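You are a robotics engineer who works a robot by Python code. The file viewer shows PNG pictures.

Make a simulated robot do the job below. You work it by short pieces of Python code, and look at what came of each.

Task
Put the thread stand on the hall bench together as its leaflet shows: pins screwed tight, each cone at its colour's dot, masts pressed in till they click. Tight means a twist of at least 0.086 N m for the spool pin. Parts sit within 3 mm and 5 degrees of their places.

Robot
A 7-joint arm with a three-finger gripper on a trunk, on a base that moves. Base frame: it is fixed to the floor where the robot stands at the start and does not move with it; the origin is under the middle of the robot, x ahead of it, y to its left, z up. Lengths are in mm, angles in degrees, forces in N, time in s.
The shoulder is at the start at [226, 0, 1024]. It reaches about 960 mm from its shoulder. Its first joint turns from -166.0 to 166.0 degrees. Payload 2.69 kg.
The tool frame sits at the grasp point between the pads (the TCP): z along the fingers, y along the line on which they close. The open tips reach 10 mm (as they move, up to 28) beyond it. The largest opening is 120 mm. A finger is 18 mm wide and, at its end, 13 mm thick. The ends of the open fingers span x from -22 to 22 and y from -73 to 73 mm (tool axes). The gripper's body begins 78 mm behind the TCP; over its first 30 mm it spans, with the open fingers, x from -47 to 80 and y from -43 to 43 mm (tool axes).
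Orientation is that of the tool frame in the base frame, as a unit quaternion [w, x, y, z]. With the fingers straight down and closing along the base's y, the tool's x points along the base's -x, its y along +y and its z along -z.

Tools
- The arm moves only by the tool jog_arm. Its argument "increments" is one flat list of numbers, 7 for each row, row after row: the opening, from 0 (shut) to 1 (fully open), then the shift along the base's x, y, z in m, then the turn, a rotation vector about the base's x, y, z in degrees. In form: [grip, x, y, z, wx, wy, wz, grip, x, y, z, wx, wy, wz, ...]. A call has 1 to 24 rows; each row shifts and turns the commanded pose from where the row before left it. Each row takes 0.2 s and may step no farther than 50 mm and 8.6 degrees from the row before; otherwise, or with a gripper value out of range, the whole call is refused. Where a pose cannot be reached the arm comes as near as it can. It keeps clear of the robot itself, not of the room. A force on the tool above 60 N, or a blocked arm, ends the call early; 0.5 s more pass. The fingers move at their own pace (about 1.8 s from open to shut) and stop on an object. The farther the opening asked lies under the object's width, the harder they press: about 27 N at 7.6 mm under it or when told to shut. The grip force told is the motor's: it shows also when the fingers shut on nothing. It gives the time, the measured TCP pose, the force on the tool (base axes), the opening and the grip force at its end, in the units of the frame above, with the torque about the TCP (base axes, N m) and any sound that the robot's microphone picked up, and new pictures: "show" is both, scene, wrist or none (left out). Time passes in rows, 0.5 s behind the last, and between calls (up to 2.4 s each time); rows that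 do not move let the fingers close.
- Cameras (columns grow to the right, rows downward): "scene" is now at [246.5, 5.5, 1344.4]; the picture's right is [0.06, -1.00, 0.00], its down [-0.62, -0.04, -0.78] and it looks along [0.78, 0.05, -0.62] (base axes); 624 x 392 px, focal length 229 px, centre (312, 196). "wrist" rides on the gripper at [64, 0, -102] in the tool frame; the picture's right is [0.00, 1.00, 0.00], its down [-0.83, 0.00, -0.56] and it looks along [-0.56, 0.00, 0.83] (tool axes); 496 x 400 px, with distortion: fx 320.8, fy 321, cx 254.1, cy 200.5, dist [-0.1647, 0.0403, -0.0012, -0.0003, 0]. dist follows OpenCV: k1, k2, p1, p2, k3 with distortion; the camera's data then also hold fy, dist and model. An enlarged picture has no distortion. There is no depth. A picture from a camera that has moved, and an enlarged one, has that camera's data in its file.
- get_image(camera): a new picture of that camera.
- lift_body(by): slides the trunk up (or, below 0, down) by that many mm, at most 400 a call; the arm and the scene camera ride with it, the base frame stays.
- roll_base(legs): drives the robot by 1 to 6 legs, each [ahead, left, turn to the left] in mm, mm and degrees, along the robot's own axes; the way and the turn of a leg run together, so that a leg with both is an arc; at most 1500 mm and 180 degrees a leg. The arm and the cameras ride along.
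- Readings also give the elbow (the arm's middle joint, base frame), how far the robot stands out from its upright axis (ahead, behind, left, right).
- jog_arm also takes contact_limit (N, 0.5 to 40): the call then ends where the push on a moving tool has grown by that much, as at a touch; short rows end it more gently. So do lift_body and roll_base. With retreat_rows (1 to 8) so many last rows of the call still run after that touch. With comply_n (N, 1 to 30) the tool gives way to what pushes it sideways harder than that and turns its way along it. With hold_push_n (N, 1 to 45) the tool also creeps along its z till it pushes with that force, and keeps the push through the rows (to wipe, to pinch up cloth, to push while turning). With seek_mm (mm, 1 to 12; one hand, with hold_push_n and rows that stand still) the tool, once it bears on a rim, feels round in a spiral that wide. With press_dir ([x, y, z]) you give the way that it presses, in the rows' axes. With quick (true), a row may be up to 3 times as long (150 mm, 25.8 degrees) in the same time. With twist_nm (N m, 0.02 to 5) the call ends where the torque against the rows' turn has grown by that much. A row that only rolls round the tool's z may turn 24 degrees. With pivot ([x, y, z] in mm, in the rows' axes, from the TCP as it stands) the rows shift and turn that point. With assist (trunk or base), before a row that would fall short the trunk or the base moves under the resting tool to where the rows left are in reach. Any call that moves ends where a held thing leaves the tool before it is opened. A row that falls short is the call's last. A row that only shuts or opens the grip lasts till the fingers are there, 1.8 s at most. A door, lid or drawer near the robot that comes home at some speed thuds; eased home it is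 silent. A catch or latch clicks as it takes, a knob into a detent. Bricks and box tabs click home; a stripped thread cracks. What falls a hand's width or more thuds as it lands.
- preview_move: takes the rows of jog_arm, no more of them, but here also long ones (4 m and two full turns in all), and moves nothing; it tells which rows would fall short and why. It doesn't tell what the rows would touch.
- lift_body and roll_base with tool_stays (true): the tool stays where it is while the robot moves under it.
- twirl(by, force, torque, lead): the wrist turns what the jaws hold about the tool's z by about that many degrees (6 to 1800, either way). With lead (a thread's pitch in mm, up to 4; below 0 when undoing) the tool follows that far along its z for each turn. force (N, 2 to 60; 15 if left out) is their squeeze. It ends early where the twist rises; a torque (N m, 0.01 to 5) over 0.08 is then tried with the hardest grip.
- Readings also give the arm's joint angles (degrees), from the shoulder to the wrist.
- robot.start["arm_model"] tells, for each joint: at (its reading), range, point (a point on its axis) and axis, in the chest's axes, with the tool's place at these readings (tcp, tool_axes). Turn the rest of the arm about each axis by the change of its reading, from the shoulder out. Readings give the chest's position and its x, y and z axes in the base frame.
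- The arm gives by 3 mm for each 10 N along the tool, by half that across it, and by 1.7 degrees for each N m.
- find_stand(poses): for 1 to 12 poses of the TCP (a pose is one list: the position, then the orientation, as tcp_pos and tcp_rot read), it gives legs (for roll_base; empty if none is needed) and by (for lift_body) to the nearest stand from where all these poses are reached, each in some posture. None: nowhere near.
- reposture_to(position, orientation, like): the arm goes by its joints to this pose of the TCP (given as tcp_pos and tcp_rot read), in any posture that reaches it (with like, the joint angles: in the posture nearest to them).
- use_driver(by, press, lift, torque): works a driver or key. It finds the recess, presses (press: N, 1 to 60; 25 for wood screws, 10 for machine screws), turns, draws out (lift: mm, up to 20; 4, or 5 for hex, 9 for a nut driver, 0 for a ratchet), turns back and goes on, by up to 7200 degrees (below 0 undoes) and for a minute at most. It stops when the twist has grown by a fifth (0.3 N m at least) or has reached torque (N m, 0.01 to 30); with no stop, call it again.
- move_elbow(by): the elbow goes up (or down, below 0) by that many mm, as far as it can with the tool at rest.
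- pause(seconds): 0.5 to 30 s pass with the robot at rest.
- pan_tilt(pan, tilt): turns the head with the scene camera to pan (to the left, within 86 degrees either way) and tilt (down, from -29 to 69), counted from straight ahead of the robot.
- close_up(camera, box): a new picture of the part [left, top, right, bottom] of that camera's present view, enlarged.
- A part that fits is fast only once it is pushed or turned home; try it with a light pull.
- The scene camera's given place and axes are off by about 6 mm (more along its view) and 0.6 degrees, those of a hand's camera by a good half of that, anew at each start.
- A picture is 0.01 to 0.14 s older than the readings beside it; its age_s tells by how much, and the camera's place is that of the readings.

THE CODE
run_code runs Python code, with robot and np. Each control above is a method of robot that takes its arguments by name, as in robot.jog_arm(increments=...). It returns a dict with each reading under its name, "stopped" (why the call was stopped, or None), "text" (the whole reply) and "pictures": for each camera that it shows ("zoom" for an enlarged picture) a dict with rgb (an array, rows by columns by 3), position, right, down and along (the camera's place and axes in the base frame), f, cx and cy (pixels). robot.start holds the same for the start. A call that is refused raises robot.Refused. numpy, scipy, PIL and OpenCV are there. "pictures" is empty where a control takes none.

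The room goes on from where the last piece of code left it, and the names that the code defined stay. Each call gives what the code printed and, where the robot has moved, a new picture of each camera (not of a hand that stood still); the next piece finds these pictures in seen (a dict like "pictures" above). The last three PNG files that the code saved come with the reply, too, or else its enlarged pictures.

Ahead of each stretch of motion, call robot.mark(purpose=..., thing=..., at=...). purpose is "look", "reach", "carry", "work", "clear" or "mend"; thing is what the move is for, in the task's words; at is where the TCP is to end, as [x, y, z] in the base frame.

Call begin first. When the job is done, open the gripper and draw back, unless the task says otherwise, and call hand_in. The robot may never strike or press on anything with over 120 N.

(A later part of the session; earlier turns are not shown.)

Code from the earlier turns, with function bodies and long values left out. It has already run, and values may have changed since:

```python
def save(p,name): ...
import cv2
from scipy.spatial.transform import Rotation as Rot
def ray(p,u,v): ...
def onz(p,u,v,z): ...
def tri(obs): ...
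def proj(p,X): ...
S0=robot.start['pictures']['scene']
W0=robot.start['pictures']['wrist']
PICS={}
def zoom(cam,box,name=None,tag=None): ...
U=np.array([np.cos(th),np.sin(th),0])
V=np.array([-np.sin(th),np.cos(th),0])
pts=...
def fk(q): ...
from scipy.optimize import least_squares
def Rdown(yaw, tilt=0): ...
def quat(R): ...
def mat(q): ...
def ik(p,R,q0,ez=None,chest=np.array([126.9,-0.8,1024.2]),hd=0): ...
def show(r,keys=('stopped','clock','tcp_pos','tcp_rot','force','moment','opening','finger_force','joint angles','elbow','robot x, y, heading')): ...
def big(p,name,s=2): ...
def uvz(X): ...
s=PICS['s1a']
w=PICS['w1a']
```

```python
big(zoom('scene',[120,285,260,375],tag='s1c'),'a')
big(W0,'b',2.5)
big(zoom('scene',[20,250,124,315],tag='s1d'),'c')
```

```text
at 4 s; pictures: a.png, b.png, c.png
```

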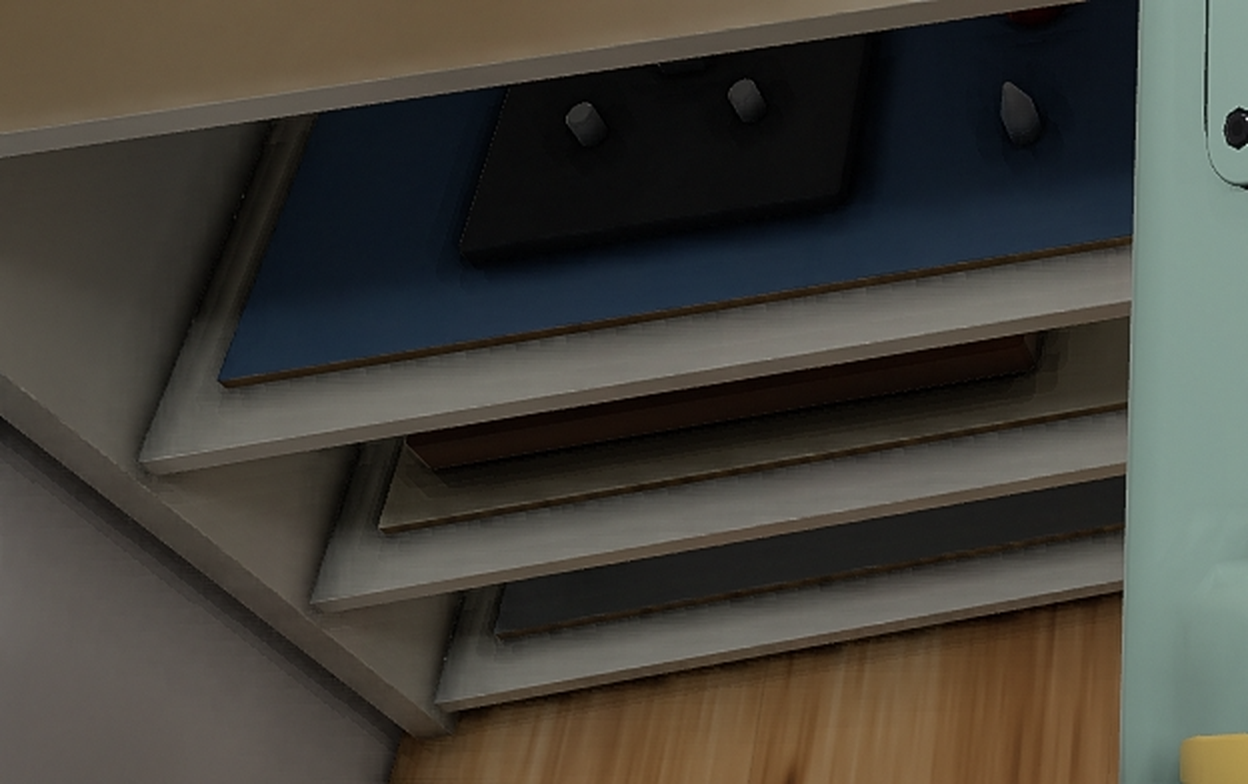

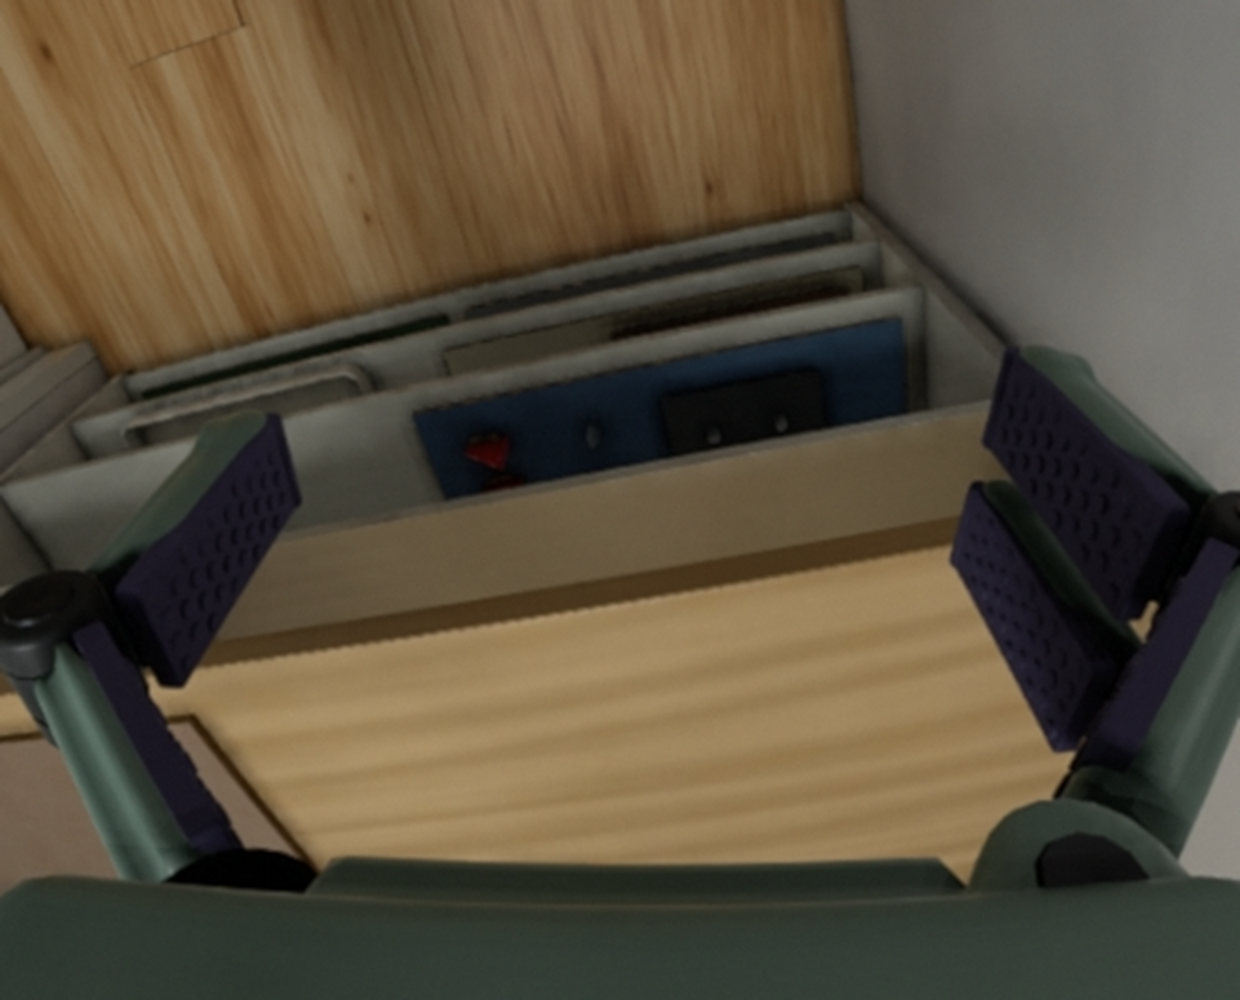

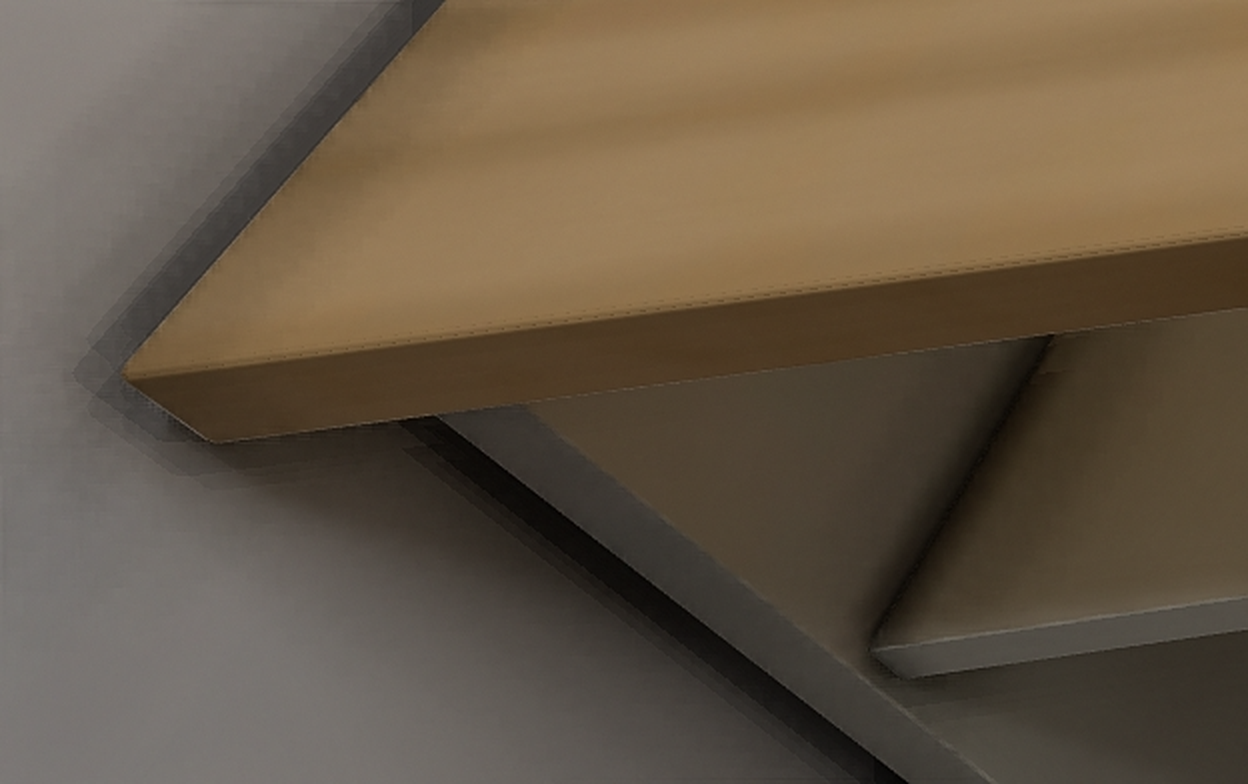

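```python
CAL={'scene':np.zeros(6),'wrist':np.zeros(6)}   # rotvec(deg, cam axes), shift(mm, cam axes)
def camtype(p): return 'wrist' if p['rgb'].shape[1] in (496,) or p.get('_t')=='wrist' else 'scene'
def frame(p,cal=None,dn=None):
    R=np.stack([p['right'],p['down'],p['along']],1).astype(float)
    u_,_,vt=np.linalg.svd(R);R=u_@vt
    c=(CAL[camtype(p)] if cal is None else cal).copy()
    if dn is not None: c=c+dn
    return R@Rot.from_rotvec(np.radians(c[:3])).as_matrix(), np.array(p['position'],float)+R@c[3:]
def cor(p,dn=None):
    R,t=frame(p,dn=dn);q=dict(p);q.update(position=t,right=R[:,0],down=R[:,1],along=R[:,2]);return q
def norm_xy(p,u,v):
    if p.get('dist') is not None:
        K=np.array([[p['f'],0,p['cx']],[0,p.get('fy',p['f']),p['cy']],[0,0,1.]])
        return cv2.undistortPointsIter(np.array([[[u,v]]],float),K,np.array(p['dist'],float),None,None,(3,50,1e-9)).ravel() if hasattr(cv2,'undistortPointsIter') else cv2.undistortPoints(np.array([[[u,v]]],float),K,np.array(p['dist'],float)).ravel()
    return np.array([(u-p['cx'])/p['f'],(v-p['cy'])/p['f']])
OBS=[]  # (tag,name,u,v,sigma_px)
def add(tag,s,sig=1.0,**kw):
    for n,(a,b) in kw.items(): OBS.append((tag,n,a/s,b/s,sig))
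ZFIX={};ZGRP={}
def posekey(p): return (camtype(p),)+tuple(np.round(p['position'],1))+tuple(np.round(p['along'],3))
def bundle(verbose=True,pn=(0.1,0.4)):
    global PTS,DN,ZG
    names=sorted({o[1] for o in OBS});keys=sorted({posekey(PICS[o[0]]) for o in OBS});grps=sorted(set(ZGRP.values()))
    X0=[]
    for n in names:
        ob=[(cor(PICS[o[0]]),o[2],o[3]) for o in OBS if o[1]==n]
        if len({tuple(np.round(o[0]['position'])) for o in ob})>1: X0.append(tri(ob)[0])
        else: X0.append(onz(*ob[0],ZFIX.get(n,820)))
    X0=np.array(X0)
    g0=[np.mean([X0[names.index(n)][2] for n in names if ZGRP.get(n)==g]) for g in grps]
    nx=[norm_xy(PICS[o[0]],o[2],o[3]) for o in OBS]
    nk=len(keys);ki=[keys.index(posekey(PICS[o[0]])) for o in OBS];ni=[names.index(o[1]) for o in OBS]
    rep={k:PICS[OBS[ki.index(i)][0]] for i,k in enumerate(keys)}
    def f(x,det=False):
        cal={'scene':x[:6],'wrist':x[6:12]};dn=x[12:12+6*nk].reshape(nk,6);X=x[12+6*nk:12+6*nk+3*len(names)].reshape(-1,3);g=x[12+6*nk+3*len(names):]
        F=[frame(rep[k],cal[k[0]],dn[i]) for i,k in enumerate(keys)]
        r=[]
        for j,o in enumerate(OBS):
            R,t=F[ki[j]];c=R.T@(X[ni[j]]-t);r+=list((c[:2]/c[2]-nx[j])*PICS[o[0]]['f']/o[4])
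        if det: return np.array(r).reshape(-1,2),cal,dn,X,g
        r+=list(x[:3]/0.5)+list(x[3:6]/5)+list(x[6:9]/0.3)+list(x[9:12]/2.5)
        r+=list((dn[:,:3]/pn[0]).ravel())+list((dn[:,3:]/pn[1]).ravel())
        for i,n in enumerate(names):
            if n in ZFIX: r.append((X[i,2]-ZFIX[n])/0.5)
            if n in ZGRP: r.append((X[i,2]-g[grps.index(ZGRP[n])])/0.1)
        return np.array(r)
    s=least_squares(f,np.r_[CAL['scene'],CAL['wrist'],np.zeros(6*nk),X0.ravel(),g0],loss='soft_l1',f_scale=2.0,x_scale='jac')
    r,cal,dn,X,g=f(s.x,True)
    cov=np.linalg.pinv(s.jac.T@s.jac);sd=np.sqrt(np.diag(cov))
    CAL.update({k:v.copy() for k,v in cal.items()});PTS=dict(zip(names,X));DN=dict(zip(keys,dn));ZG=dict(zip(grps,g))
    if verbose:
        print('cal',CAL,'sd',sd[:12]);print('groups',ZG,'rms',np.sqrt((r**2).mean()))
        for i,n in enumerate(names): print(f'{n:8s}',X[i],'uvz',uvz(X[i]),'sd',sd[12+6*nk+3*i:12+6*nk+3*i+3])
        for j,o in enumerate(OBS):
            if np.abs(r[j]).max()>2.5: print('  outlier',o[:2],r[j])
add('s1a',2,1,bench=(1038,598),benchlow=(999,664),matFR=(847,488),pinFLc=(292,378),pinFRc=(483,357))
add('w1a',2,1,bench=(134,352),benchlow=(160,277),matFR=(286,443),pinFLc=(786,529),pinFRc=(598,553))
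add('s1b',2,1,casing=(777,672),casing2=(741,607),door=(1005,655),stop=(949,668),legR=(649,544),sh1=(626,512),sh2=(706,370),sh3=(813,177),green=(559,462))
add('w1b',2,1,casing=(401,178),casing2=(420,234),door=(171,208),stop=(229,192),legR=(498,286),sh1=(530,309),sh2=(489,445),sh3=(428,642),green=(590,352))
add('w1c',2,1,knot=(770,46),knot2=(21,105),olive=(286,394),spike=(826,583),green2=(163,322))
add('W0',2.5,1,knot=(367,218),olive=(446,352),spike=(594,447),green2=(448,317),casing=(88,343),blue=(899,320),sh3L=(921,290),sh2L=(878,243),sh1L=(851,210),olive2=(861,272),sh2=(73,428))
add('s1c',2,1,spike=(1008,83),blue=(222,380),sh3L=(139,462),sh2L=(311,601),sh1L=(436,702),olive2=(380,528))
add('s1d',2,1,benchL=(122,378))
OBS=[o for o in OBS if o[1]!='knot2']
for n in ['casing','casing2','door','stop','legR','knot']: ZFIX[n]=0
ZGRP.update(bench='bench',benchL='bench',sh3='sh3',sh3L='sh3',sh2='sh2',sh2L='sh2',sh1='sh1',sh1L='sh1',pinFLc='pc',pinFRc='pc')
bundle()
```

```text
cal {'scene': array([ 0.06,  0.24,  0.03, -4.19, 10.42, 19.76]), 'wrist': array([ 0.02, -0.3 ,  0.09, -1.02,  0.7 , -2.27])} sd [0.29 0.22 0.2  3.72 3.59 4.04 0.26 0.18 0.19 2.42 2.42 2.73]
groups {'bench': np.float64(820.232810526468), 'pc': np.float64(840.7294209381645), 'sh1': np.float64(20.064866997128554), 'sh2': np.float64(181.4731009804586), 'sh3': np.float64(358.9085313800217)} rms 13.953560952890442
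bench    [ 778.93 -452.51  820.23] uvz [ 660.39 -612.68  820.23] sd [8.82 4.93 6.43]
benchL   [520.5  703.56 820.23] uvz [662.44 571.92 820.23] sd [6.09 9.3  6.43]
benchlow [ 779.35 -453.33  794.93] uvz [ 660.62 -613.58  794.93] sd [8.67 4.89 6.6 ]
blue     [595.08 682.66 366.12] uvz [730.6  535.13 366.12] sd [6.24 6.34 9.59]
casing   [ 755.17 -499.67    0.03] uvz [ 626.84 -653.47    0.03] sd [6.83 4.83 0.5 ]
casing2  [ 784.86 -491.72   -0.03] uvz [ 657.55 -652.24   -0.03] sd [6.92 4.82 0.5 ]
door     [ 770.26 -618.13   -0.01] uvz [ 615.52 -772.35   -0.01] sd [7.   5.05 0.5 ]
green    [ 839.89 -405.95   24.84] uvz [ 730.09 -580.66   24.84] sd [7.67 5.26 8.7 ]
green2   [722.87 126.14  25.06] uvz [732.91 -35.86  25.06] sd [6.73 5.05 7.71]
knot     [546.81 499.59   0.09] uvz [643.26 367.16   0.09] sd [6.59 6.1  0.5 ]
legR     [ 813.06 -453.26   -0.05] uvz [ 693.52 -620.92   -0.05] sd [6.98 4.84 0.5 ]
matFR    [ 807.35 -413.15  829.39] uvz [ 696.77 -580.54  829.39] sd [8.38 4.23 5.82]
olive    [714.92 157.08 183.53] uvz [731.96  -3.94 183.53] sd [5.98 4.7  6.11]
olive2   [596.69 685.75 186.65] uvz [732.85 537.79 186.65] sd [ 6.84  7.23 12.3 ]
pinFLc   [ 830.16 -272.99  840.73] uvz [ 749.83 -448.82  840.73] sd [6.89 3.23 4.82]
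pinFRc   [ 842.01 -327.05  840.73] uvz [ 749.51 -504.16  840.73] sd [7.12 3.44 4.82]
sh1      [ 818.47 -436.22   20.07] uvz [ 702.54 -605.49   20.07] sd [7.5  5.42 8.02]
sh1L     [566.99 706.69  20.06] uvz [708.48 564.75  20.06] sd [6.67 6.11 8.02]
sh2      [ 816.22 -434.68  181.47] uvz [ 700.68 -603.49  181.47] sd [6.52 4.65 5.46]
sh2L     [565.23 704.51 181.47] uvz [706.29 563.01 181.47] sd [5.95 5.81 5.46]
sh3      [ 814.87 -433.8   358.91] uvz [ 699.56 -602.33  358.91] sd [6.55 4.62 6.06]
sh3L     [563.47 702.94 358.91] uvz [704.22 561.86 358.91] sd [5.67 5.43 6.06]
spike    [731.2  362.05 405.51] uvz [792.9  192.44 405.51] sd [5.14 3.84 4.93]
stop     [ 762.23 -587.43   -0.  ] uvz [ 614.44 -740.63   -0.  ] sd [6.94 4.96 0.5 ]
  outlier ('W0', 'knot') [139.17  -9.1 ]
at 4 s; pictures: none, as the robot has not moved
```

```python
OBS=[o for o in OBS if not(o[1]=='knot' and o[0]=='W0')]
add('W0',2.5,1,knot=(710,187))
import inspect
bundle()
zm=PTS['matFR'][2]
c=cor(PICS['s0a'])
sc=cor(S0)
for k,(u,v,z) in pts.items():
    X=onz(sc,u,v,zm+(12 if 'stud' in k else 0));print(k,X,uvz(X))
```

```text
cal {'scene': array([ 0.06,  0.  ,  0.2 , -2.66,  8.35, 19.47]), 'wrist': array([-0.04, -0.07,  0.14, -0.69,  1.23, -3.91])} sd [0.29 0.21 0.19 3.54 3.5  4.36 0.26 0.17 0.19 2.37 2.46 3.26]
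groups {'bench': np.float64(820.8938483382451), 'pc': np.float64(842.9981430780167), 'sh1': np.float64(27.5948474796419), 'sh2': np.float64(186.67919002731412), 'sh3': np.float64(364.1650917296655)} rms 0.4255757025466669
bench    [ 779.19 -449.43  820.89] uvz [ 661.32 -609.74  820.89] sd [8.66 4.77 6.47]
benchL   [522.82 711.4  820.89] uvz [666.43 579.05 820.89] sd [6.03 8.96 6.47]
benchlow [ 779.57 -450.12  795.64] uvz [ 661.54 -610.49  795.64] sd [8.51 4.72 6.62]
blue     [593.04 682.97 376.29] uvz [728.68 535.89 376.29] sd [6.24 6.25 9.22]
casing   [ 756.05 -492.99    0.06] uvz [ 629.17 -647.15    0.06] sd [6.84 4.55 0.5 ]
casing2  [ 785.69 -484.89   -0.01] uvz [ 659.87 -645.76   -0.01] sd [6.93 4.49 0.5 ]
door     [ 771.1  -611.07   -0.  ] uvz [ 617.89 -765.64   -0.  ] sd [7.   4.73 0.5 ]
green    [ 838.37 -398.04   30.27] uvz [ 730.35 -572.62   30.27] sd [7.66 4.82 8.56]
green2   [720.73 131.82  33.06] uvz [732.07 -29.86  33.06] sd [6.76 4.8  7.41]
knot     [545.03 511.36  -0.03] uvz [644.12 379.02  -0.03] sd [6.61 5.33 0.5 ]
legR     [ 813.9  -446.42   -0.04] uvz [ 695.84 -614.43   -0.04] sd [6.99 4.48 0.5 ]
matFR    [ 807.08 -409.89  830.57] uvz [ 697.22 -577.3   830.57] sd [8.23 4.07 5.88]
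olive    [712.82 162.05 190.49] uvz [731.01   1.38 190.49] sd [6.02 4.48 5.87]
olive2   [594.27 686.35 198.83] uvz [730.63 538.91 198.83] sd [ 6.82  7.13 11.78]
pinFLc   [ 829.01 -269.88  843.  ] uvz [ 749.4  -445.53  843.  ] sd [6.82 3.07 4.92]
pinFRc   [ 840.59 -323.63  843.  ] uvz [ 748.88 -500.51  843.  ] sd [7.03 3.26 4.92]
sh1      [ 816.17 -427.67   27.59] uvz [ 702.18 -596.64   27.59] sd [7.44 4.92 7.62]
sh1L     [566.04 710.91  27.59] uvz [708.48 569.08  27.59] sd [6.7  5.91 7.62]
sh2      [ 814.62 -427.31  186.68] uvz [ 700.75 -595.94  186.68] sd [6.53 4.24 5.4 ]
sh2L     [564.89 709.1  186.68] uvz [706.96 567.56 186.68] sd [6.03 5.72 5.4 ]
sh3      [ 812.73 -427.06  364.16] uvz [ 698.96 -595.29  364.16] sd [6.55 4.26 6.01]
sh3L     [563.14 706.57 364.17] uvz [704.7  565.48 364.17] sd [5.73 5.35 6.01]
spike    [728.18 364.05 414.36] uvz [790.4  195.05 414.36] sd [5.17 3.74 4.53]
stop     [ 763.08 -580.46    0.01] uvz [ 616.8  -734.02    0.01] sd [6.94 4.65 0.5 ]
stud4 [1203.89 -141.78  842.57] [1143.27 -402.98  842.57]
stud1 [1154.39   79.99  842.57] [1143.73 -175.75  842.57]
pinFR [ 837.49 -322.26  830.57] [ 746.15 -498.5   830.57]
pinFL [ 824.88 -270.79  830.57] [ 745.16 -445.51  830.57]
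pinBL [ 909.13 -269.24  830.57] [ 827.69 -462.52  830.57]
disc4 [ 969.4  -140.11  830.57] [ 914.88 -349.8   830.57]
disc2 [941.83  13.05 830.57] [ 921.66 -194.32  830.57]
mastR [1254.48 -275.5   830.57] [1163.22 -544.55  830.57]
mastL [1240.77 -208.42  830.57] [1164.6  -476.1   830.57]
yellow [ 986.22 -328.98  830.57] [ 889.77 -537.75  830.57]
matFR [ 837.31 -408.    830.57] [ 727.13 -582.1   830.57]
benchFR [ 771.05 -439.74  830.57] [ 655.51 -598.49  830.57]
leafL [909.48 723.8  830.57] [1046.35  506.15  830.57]
leafR [865.95 311.48 830.57] [913.24 113.49 830.57]
backcorner [1406.02 -355.49  830.57] [1293.46 -655.9   830.57]
at 4 s; pictures: none, as the robot has not moved
```

```python
th=np.radians(12.5);U=np.array([np.cos(th),np.sin(th),0]);V=np.array([-np.sin(th),np.cos(th),0]);Z=np.array([0,0,1.])
def xyz(u,v,z): return u*U+v*V+z*Z
robot.mark(purpose='reach',thing='thread stand parts on the hall bench',at=[float(a) for a in xyz(741,-511,1040)])
r=robot.roll_base(legs=[[357,-217,12.6]]);print(r['text'])
```

```text
clock: 7.1
tcp_pos: [830.5, -338.0, 1040.8]
tcp_rot: [0.0, -0.105, 0.994, -0.001]
force: [0.5, -0.9, 0.1]
moment: [-0.02, 0.02, -0.01]
opening: 119.9
finger_force: 0.0
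joint angles: [-16.6, 111.8, 56.9, 123.7, 52.7, 102.4, 62.2]
elbow: [895.8, 2.1, 1180.7]
trunk travel left (down, up): [-602.0, 11.0]
robot x, y, heading: [376.6, -174.9, 12.3]
stands out: [626.0, 306.0, 306.0, 337.0]
chest position: [496.9, -148.8, 1024.4]
chest axes: [[0.9773, 0.2117, -0.0002], [-0.2117, 0.9773, 0.0], [0.0002, 0.0, 1.0]]
head pan, tilt: [3.5, 38.4]
at 7 s; pictures: scene, wrist
```

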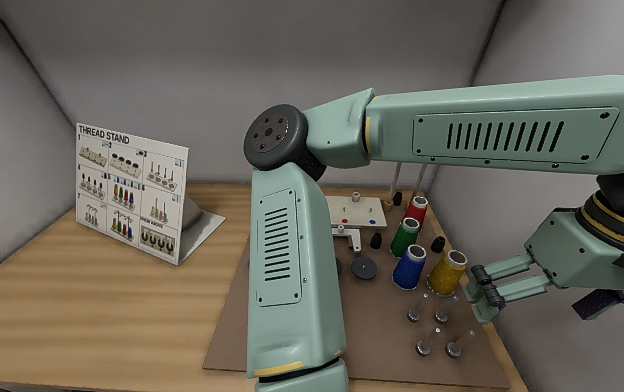

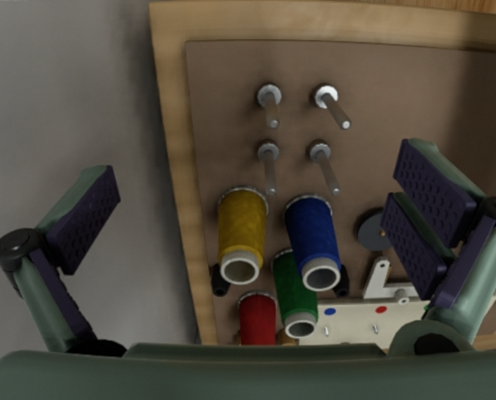

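```python
PICS['S2']=seen['scene'];PICS['W2']=seen['wrist'];R2=r
big(zoom('scene',[325,180,445,255],tag='s2a'),'a')
big(zoom('scene',[335,230,475,318],tag='s2b'),'b')
big(zoom('scene',[390,285,510,360],tag='s2c'),'c')
```

```text
at 7 s; pictures: a.png, b.png, c.png
```

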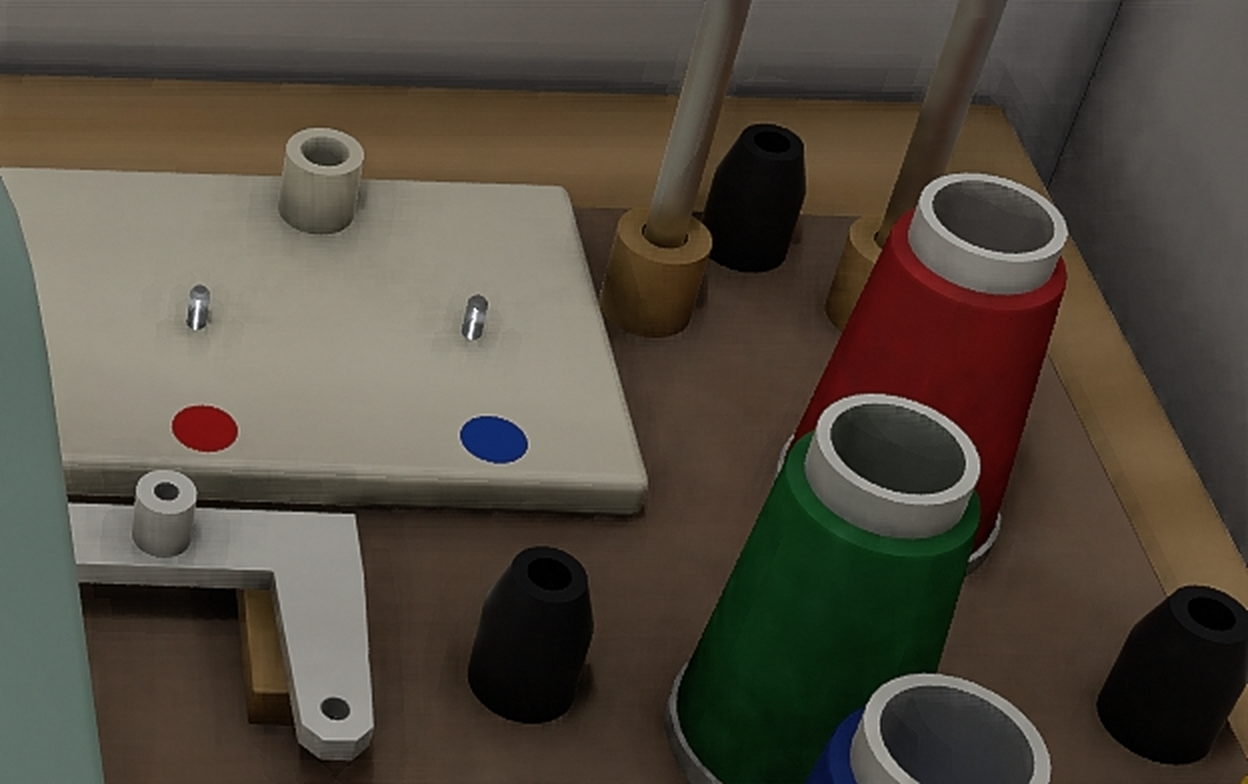

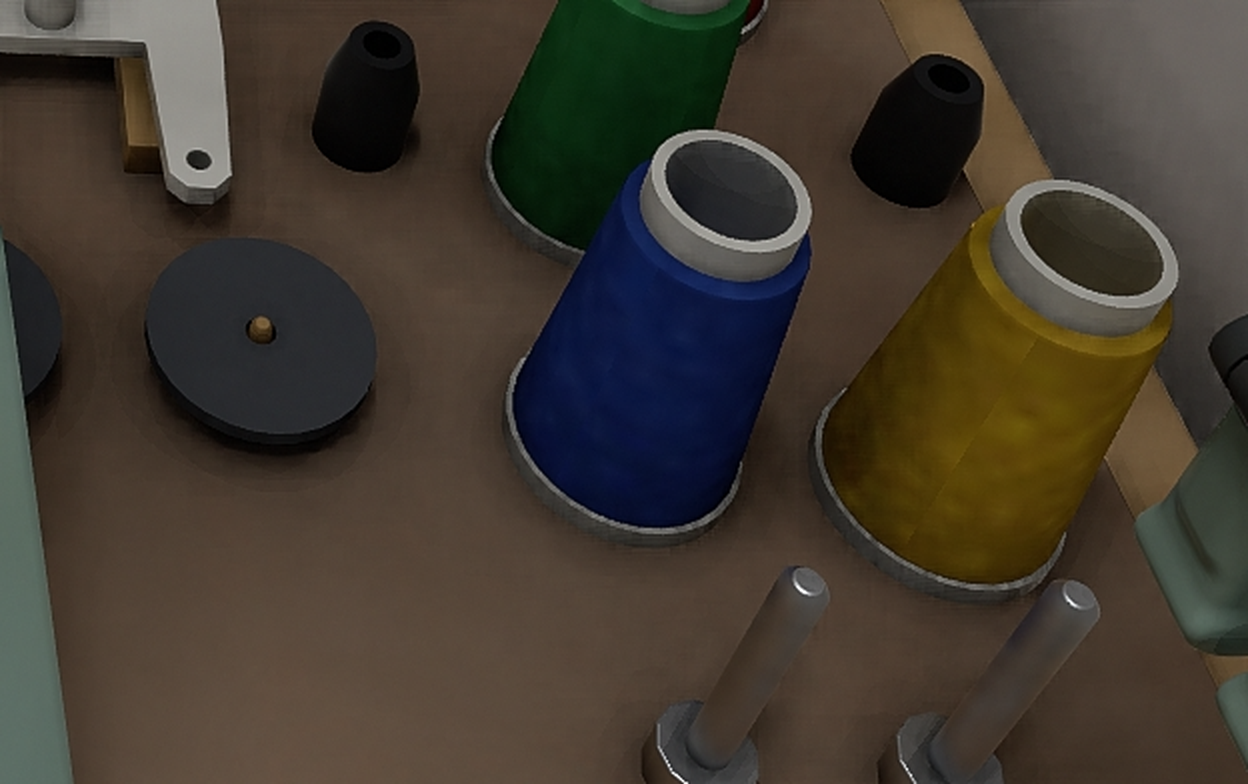

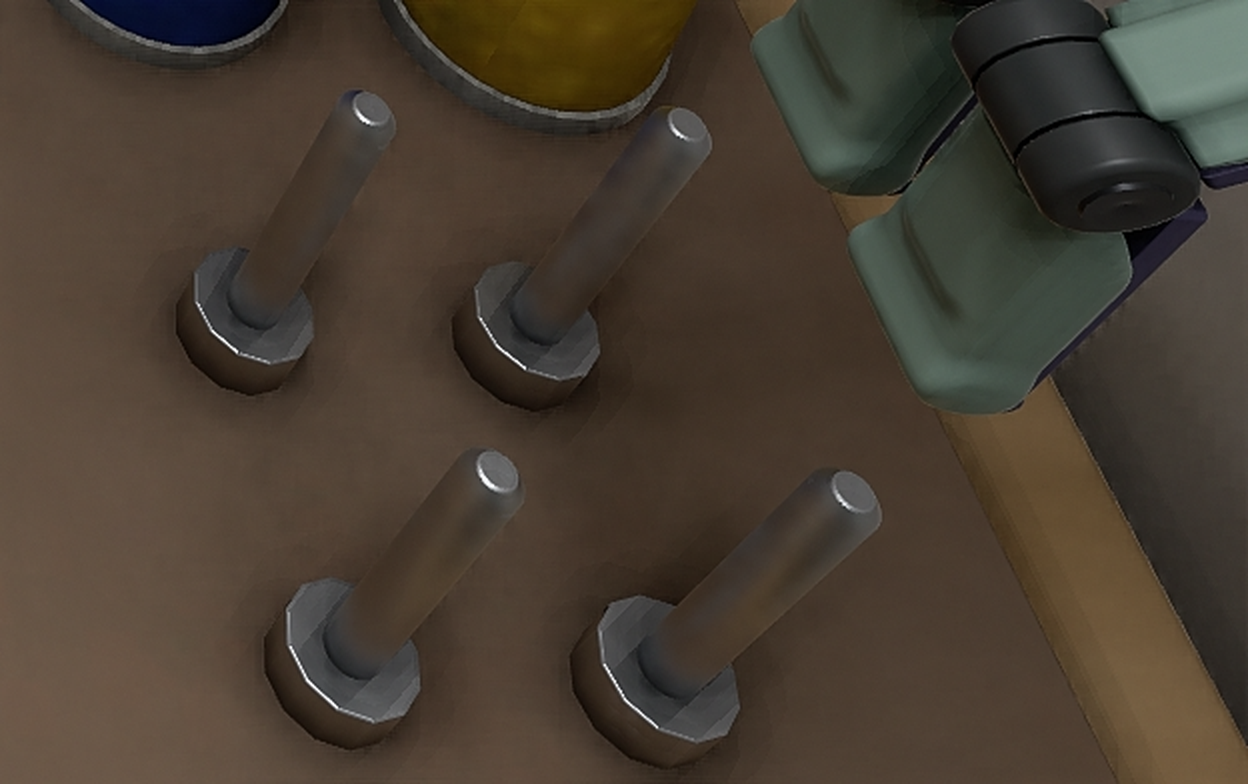

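```python
big(zoom('wrist',[175,30,385,200],tag='w2a'),'a')
big(zoom('wrist',[200,200,380,345],tag='w2b'),'b')
big(zoom('wrist',[300,235,440,348],tag='w2c'),'c')
```

```text
at 7 s; pictures: a.png, b.png, c.png
```

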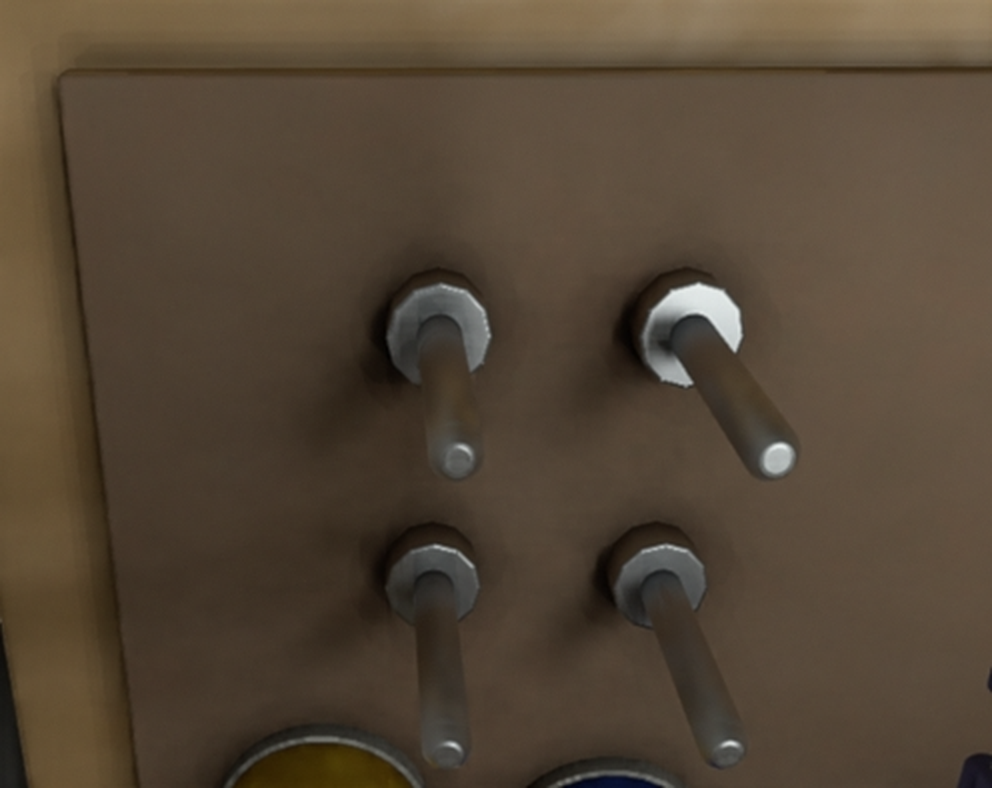

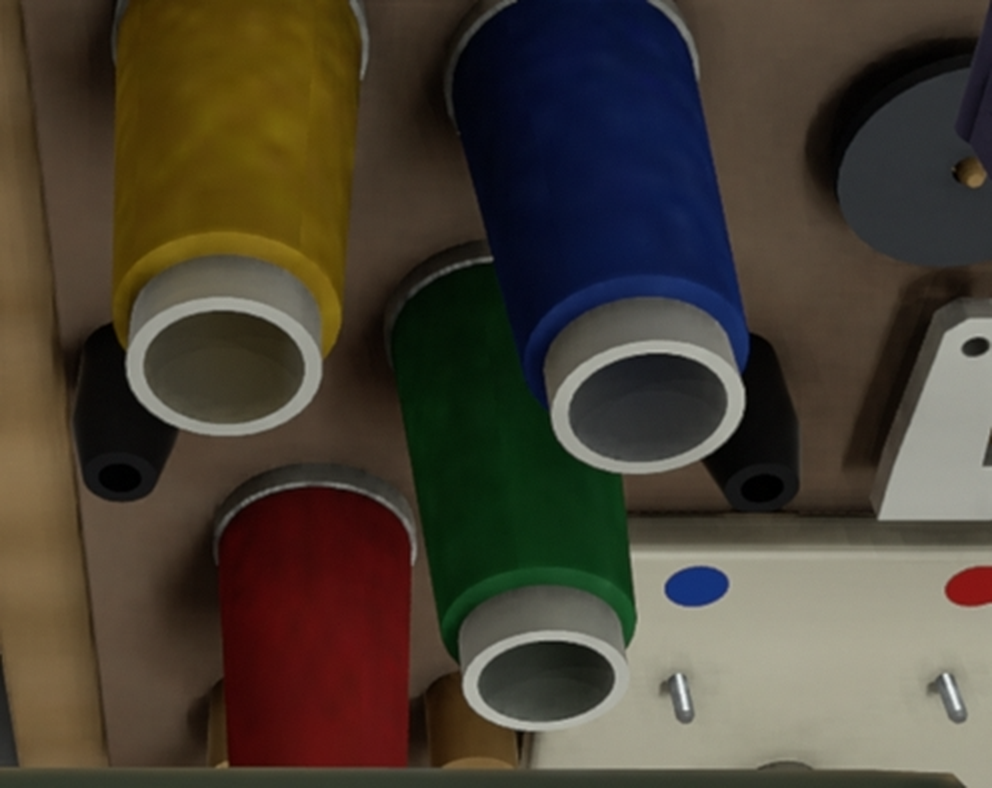

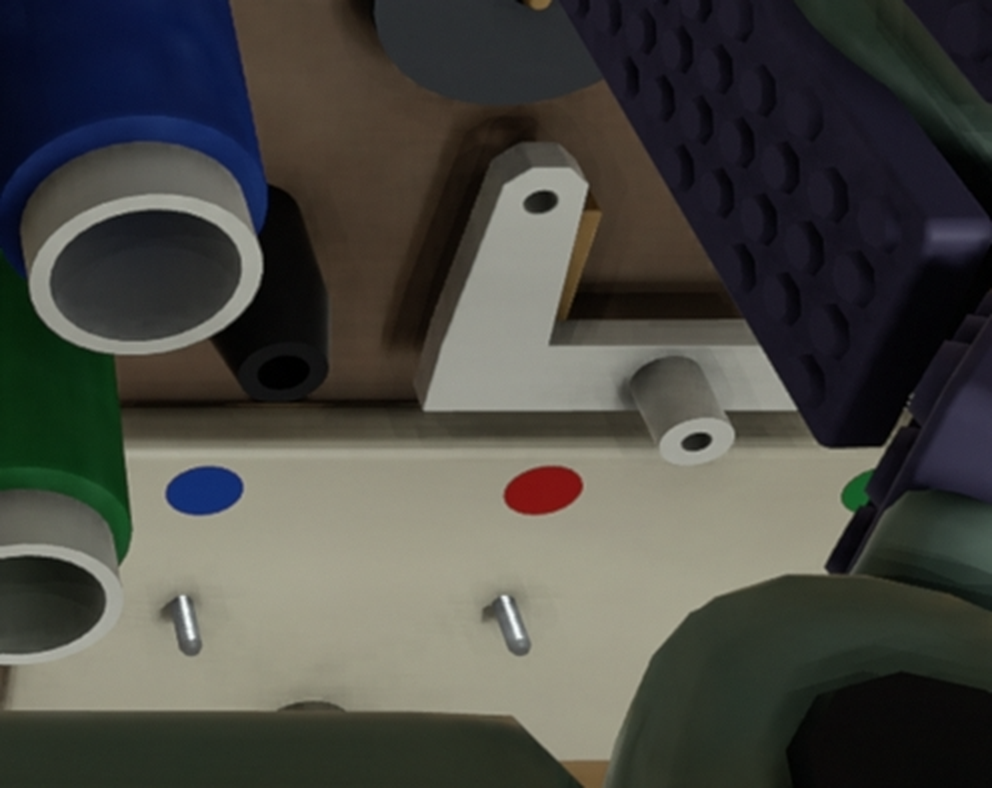

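```python
big(PICS['s0a'],'a');big(PICS['s0b'],'b');big(PICS['s0c'],'c')
```

```text
at 7 s; pictures: a.png, b.png, c.png
```

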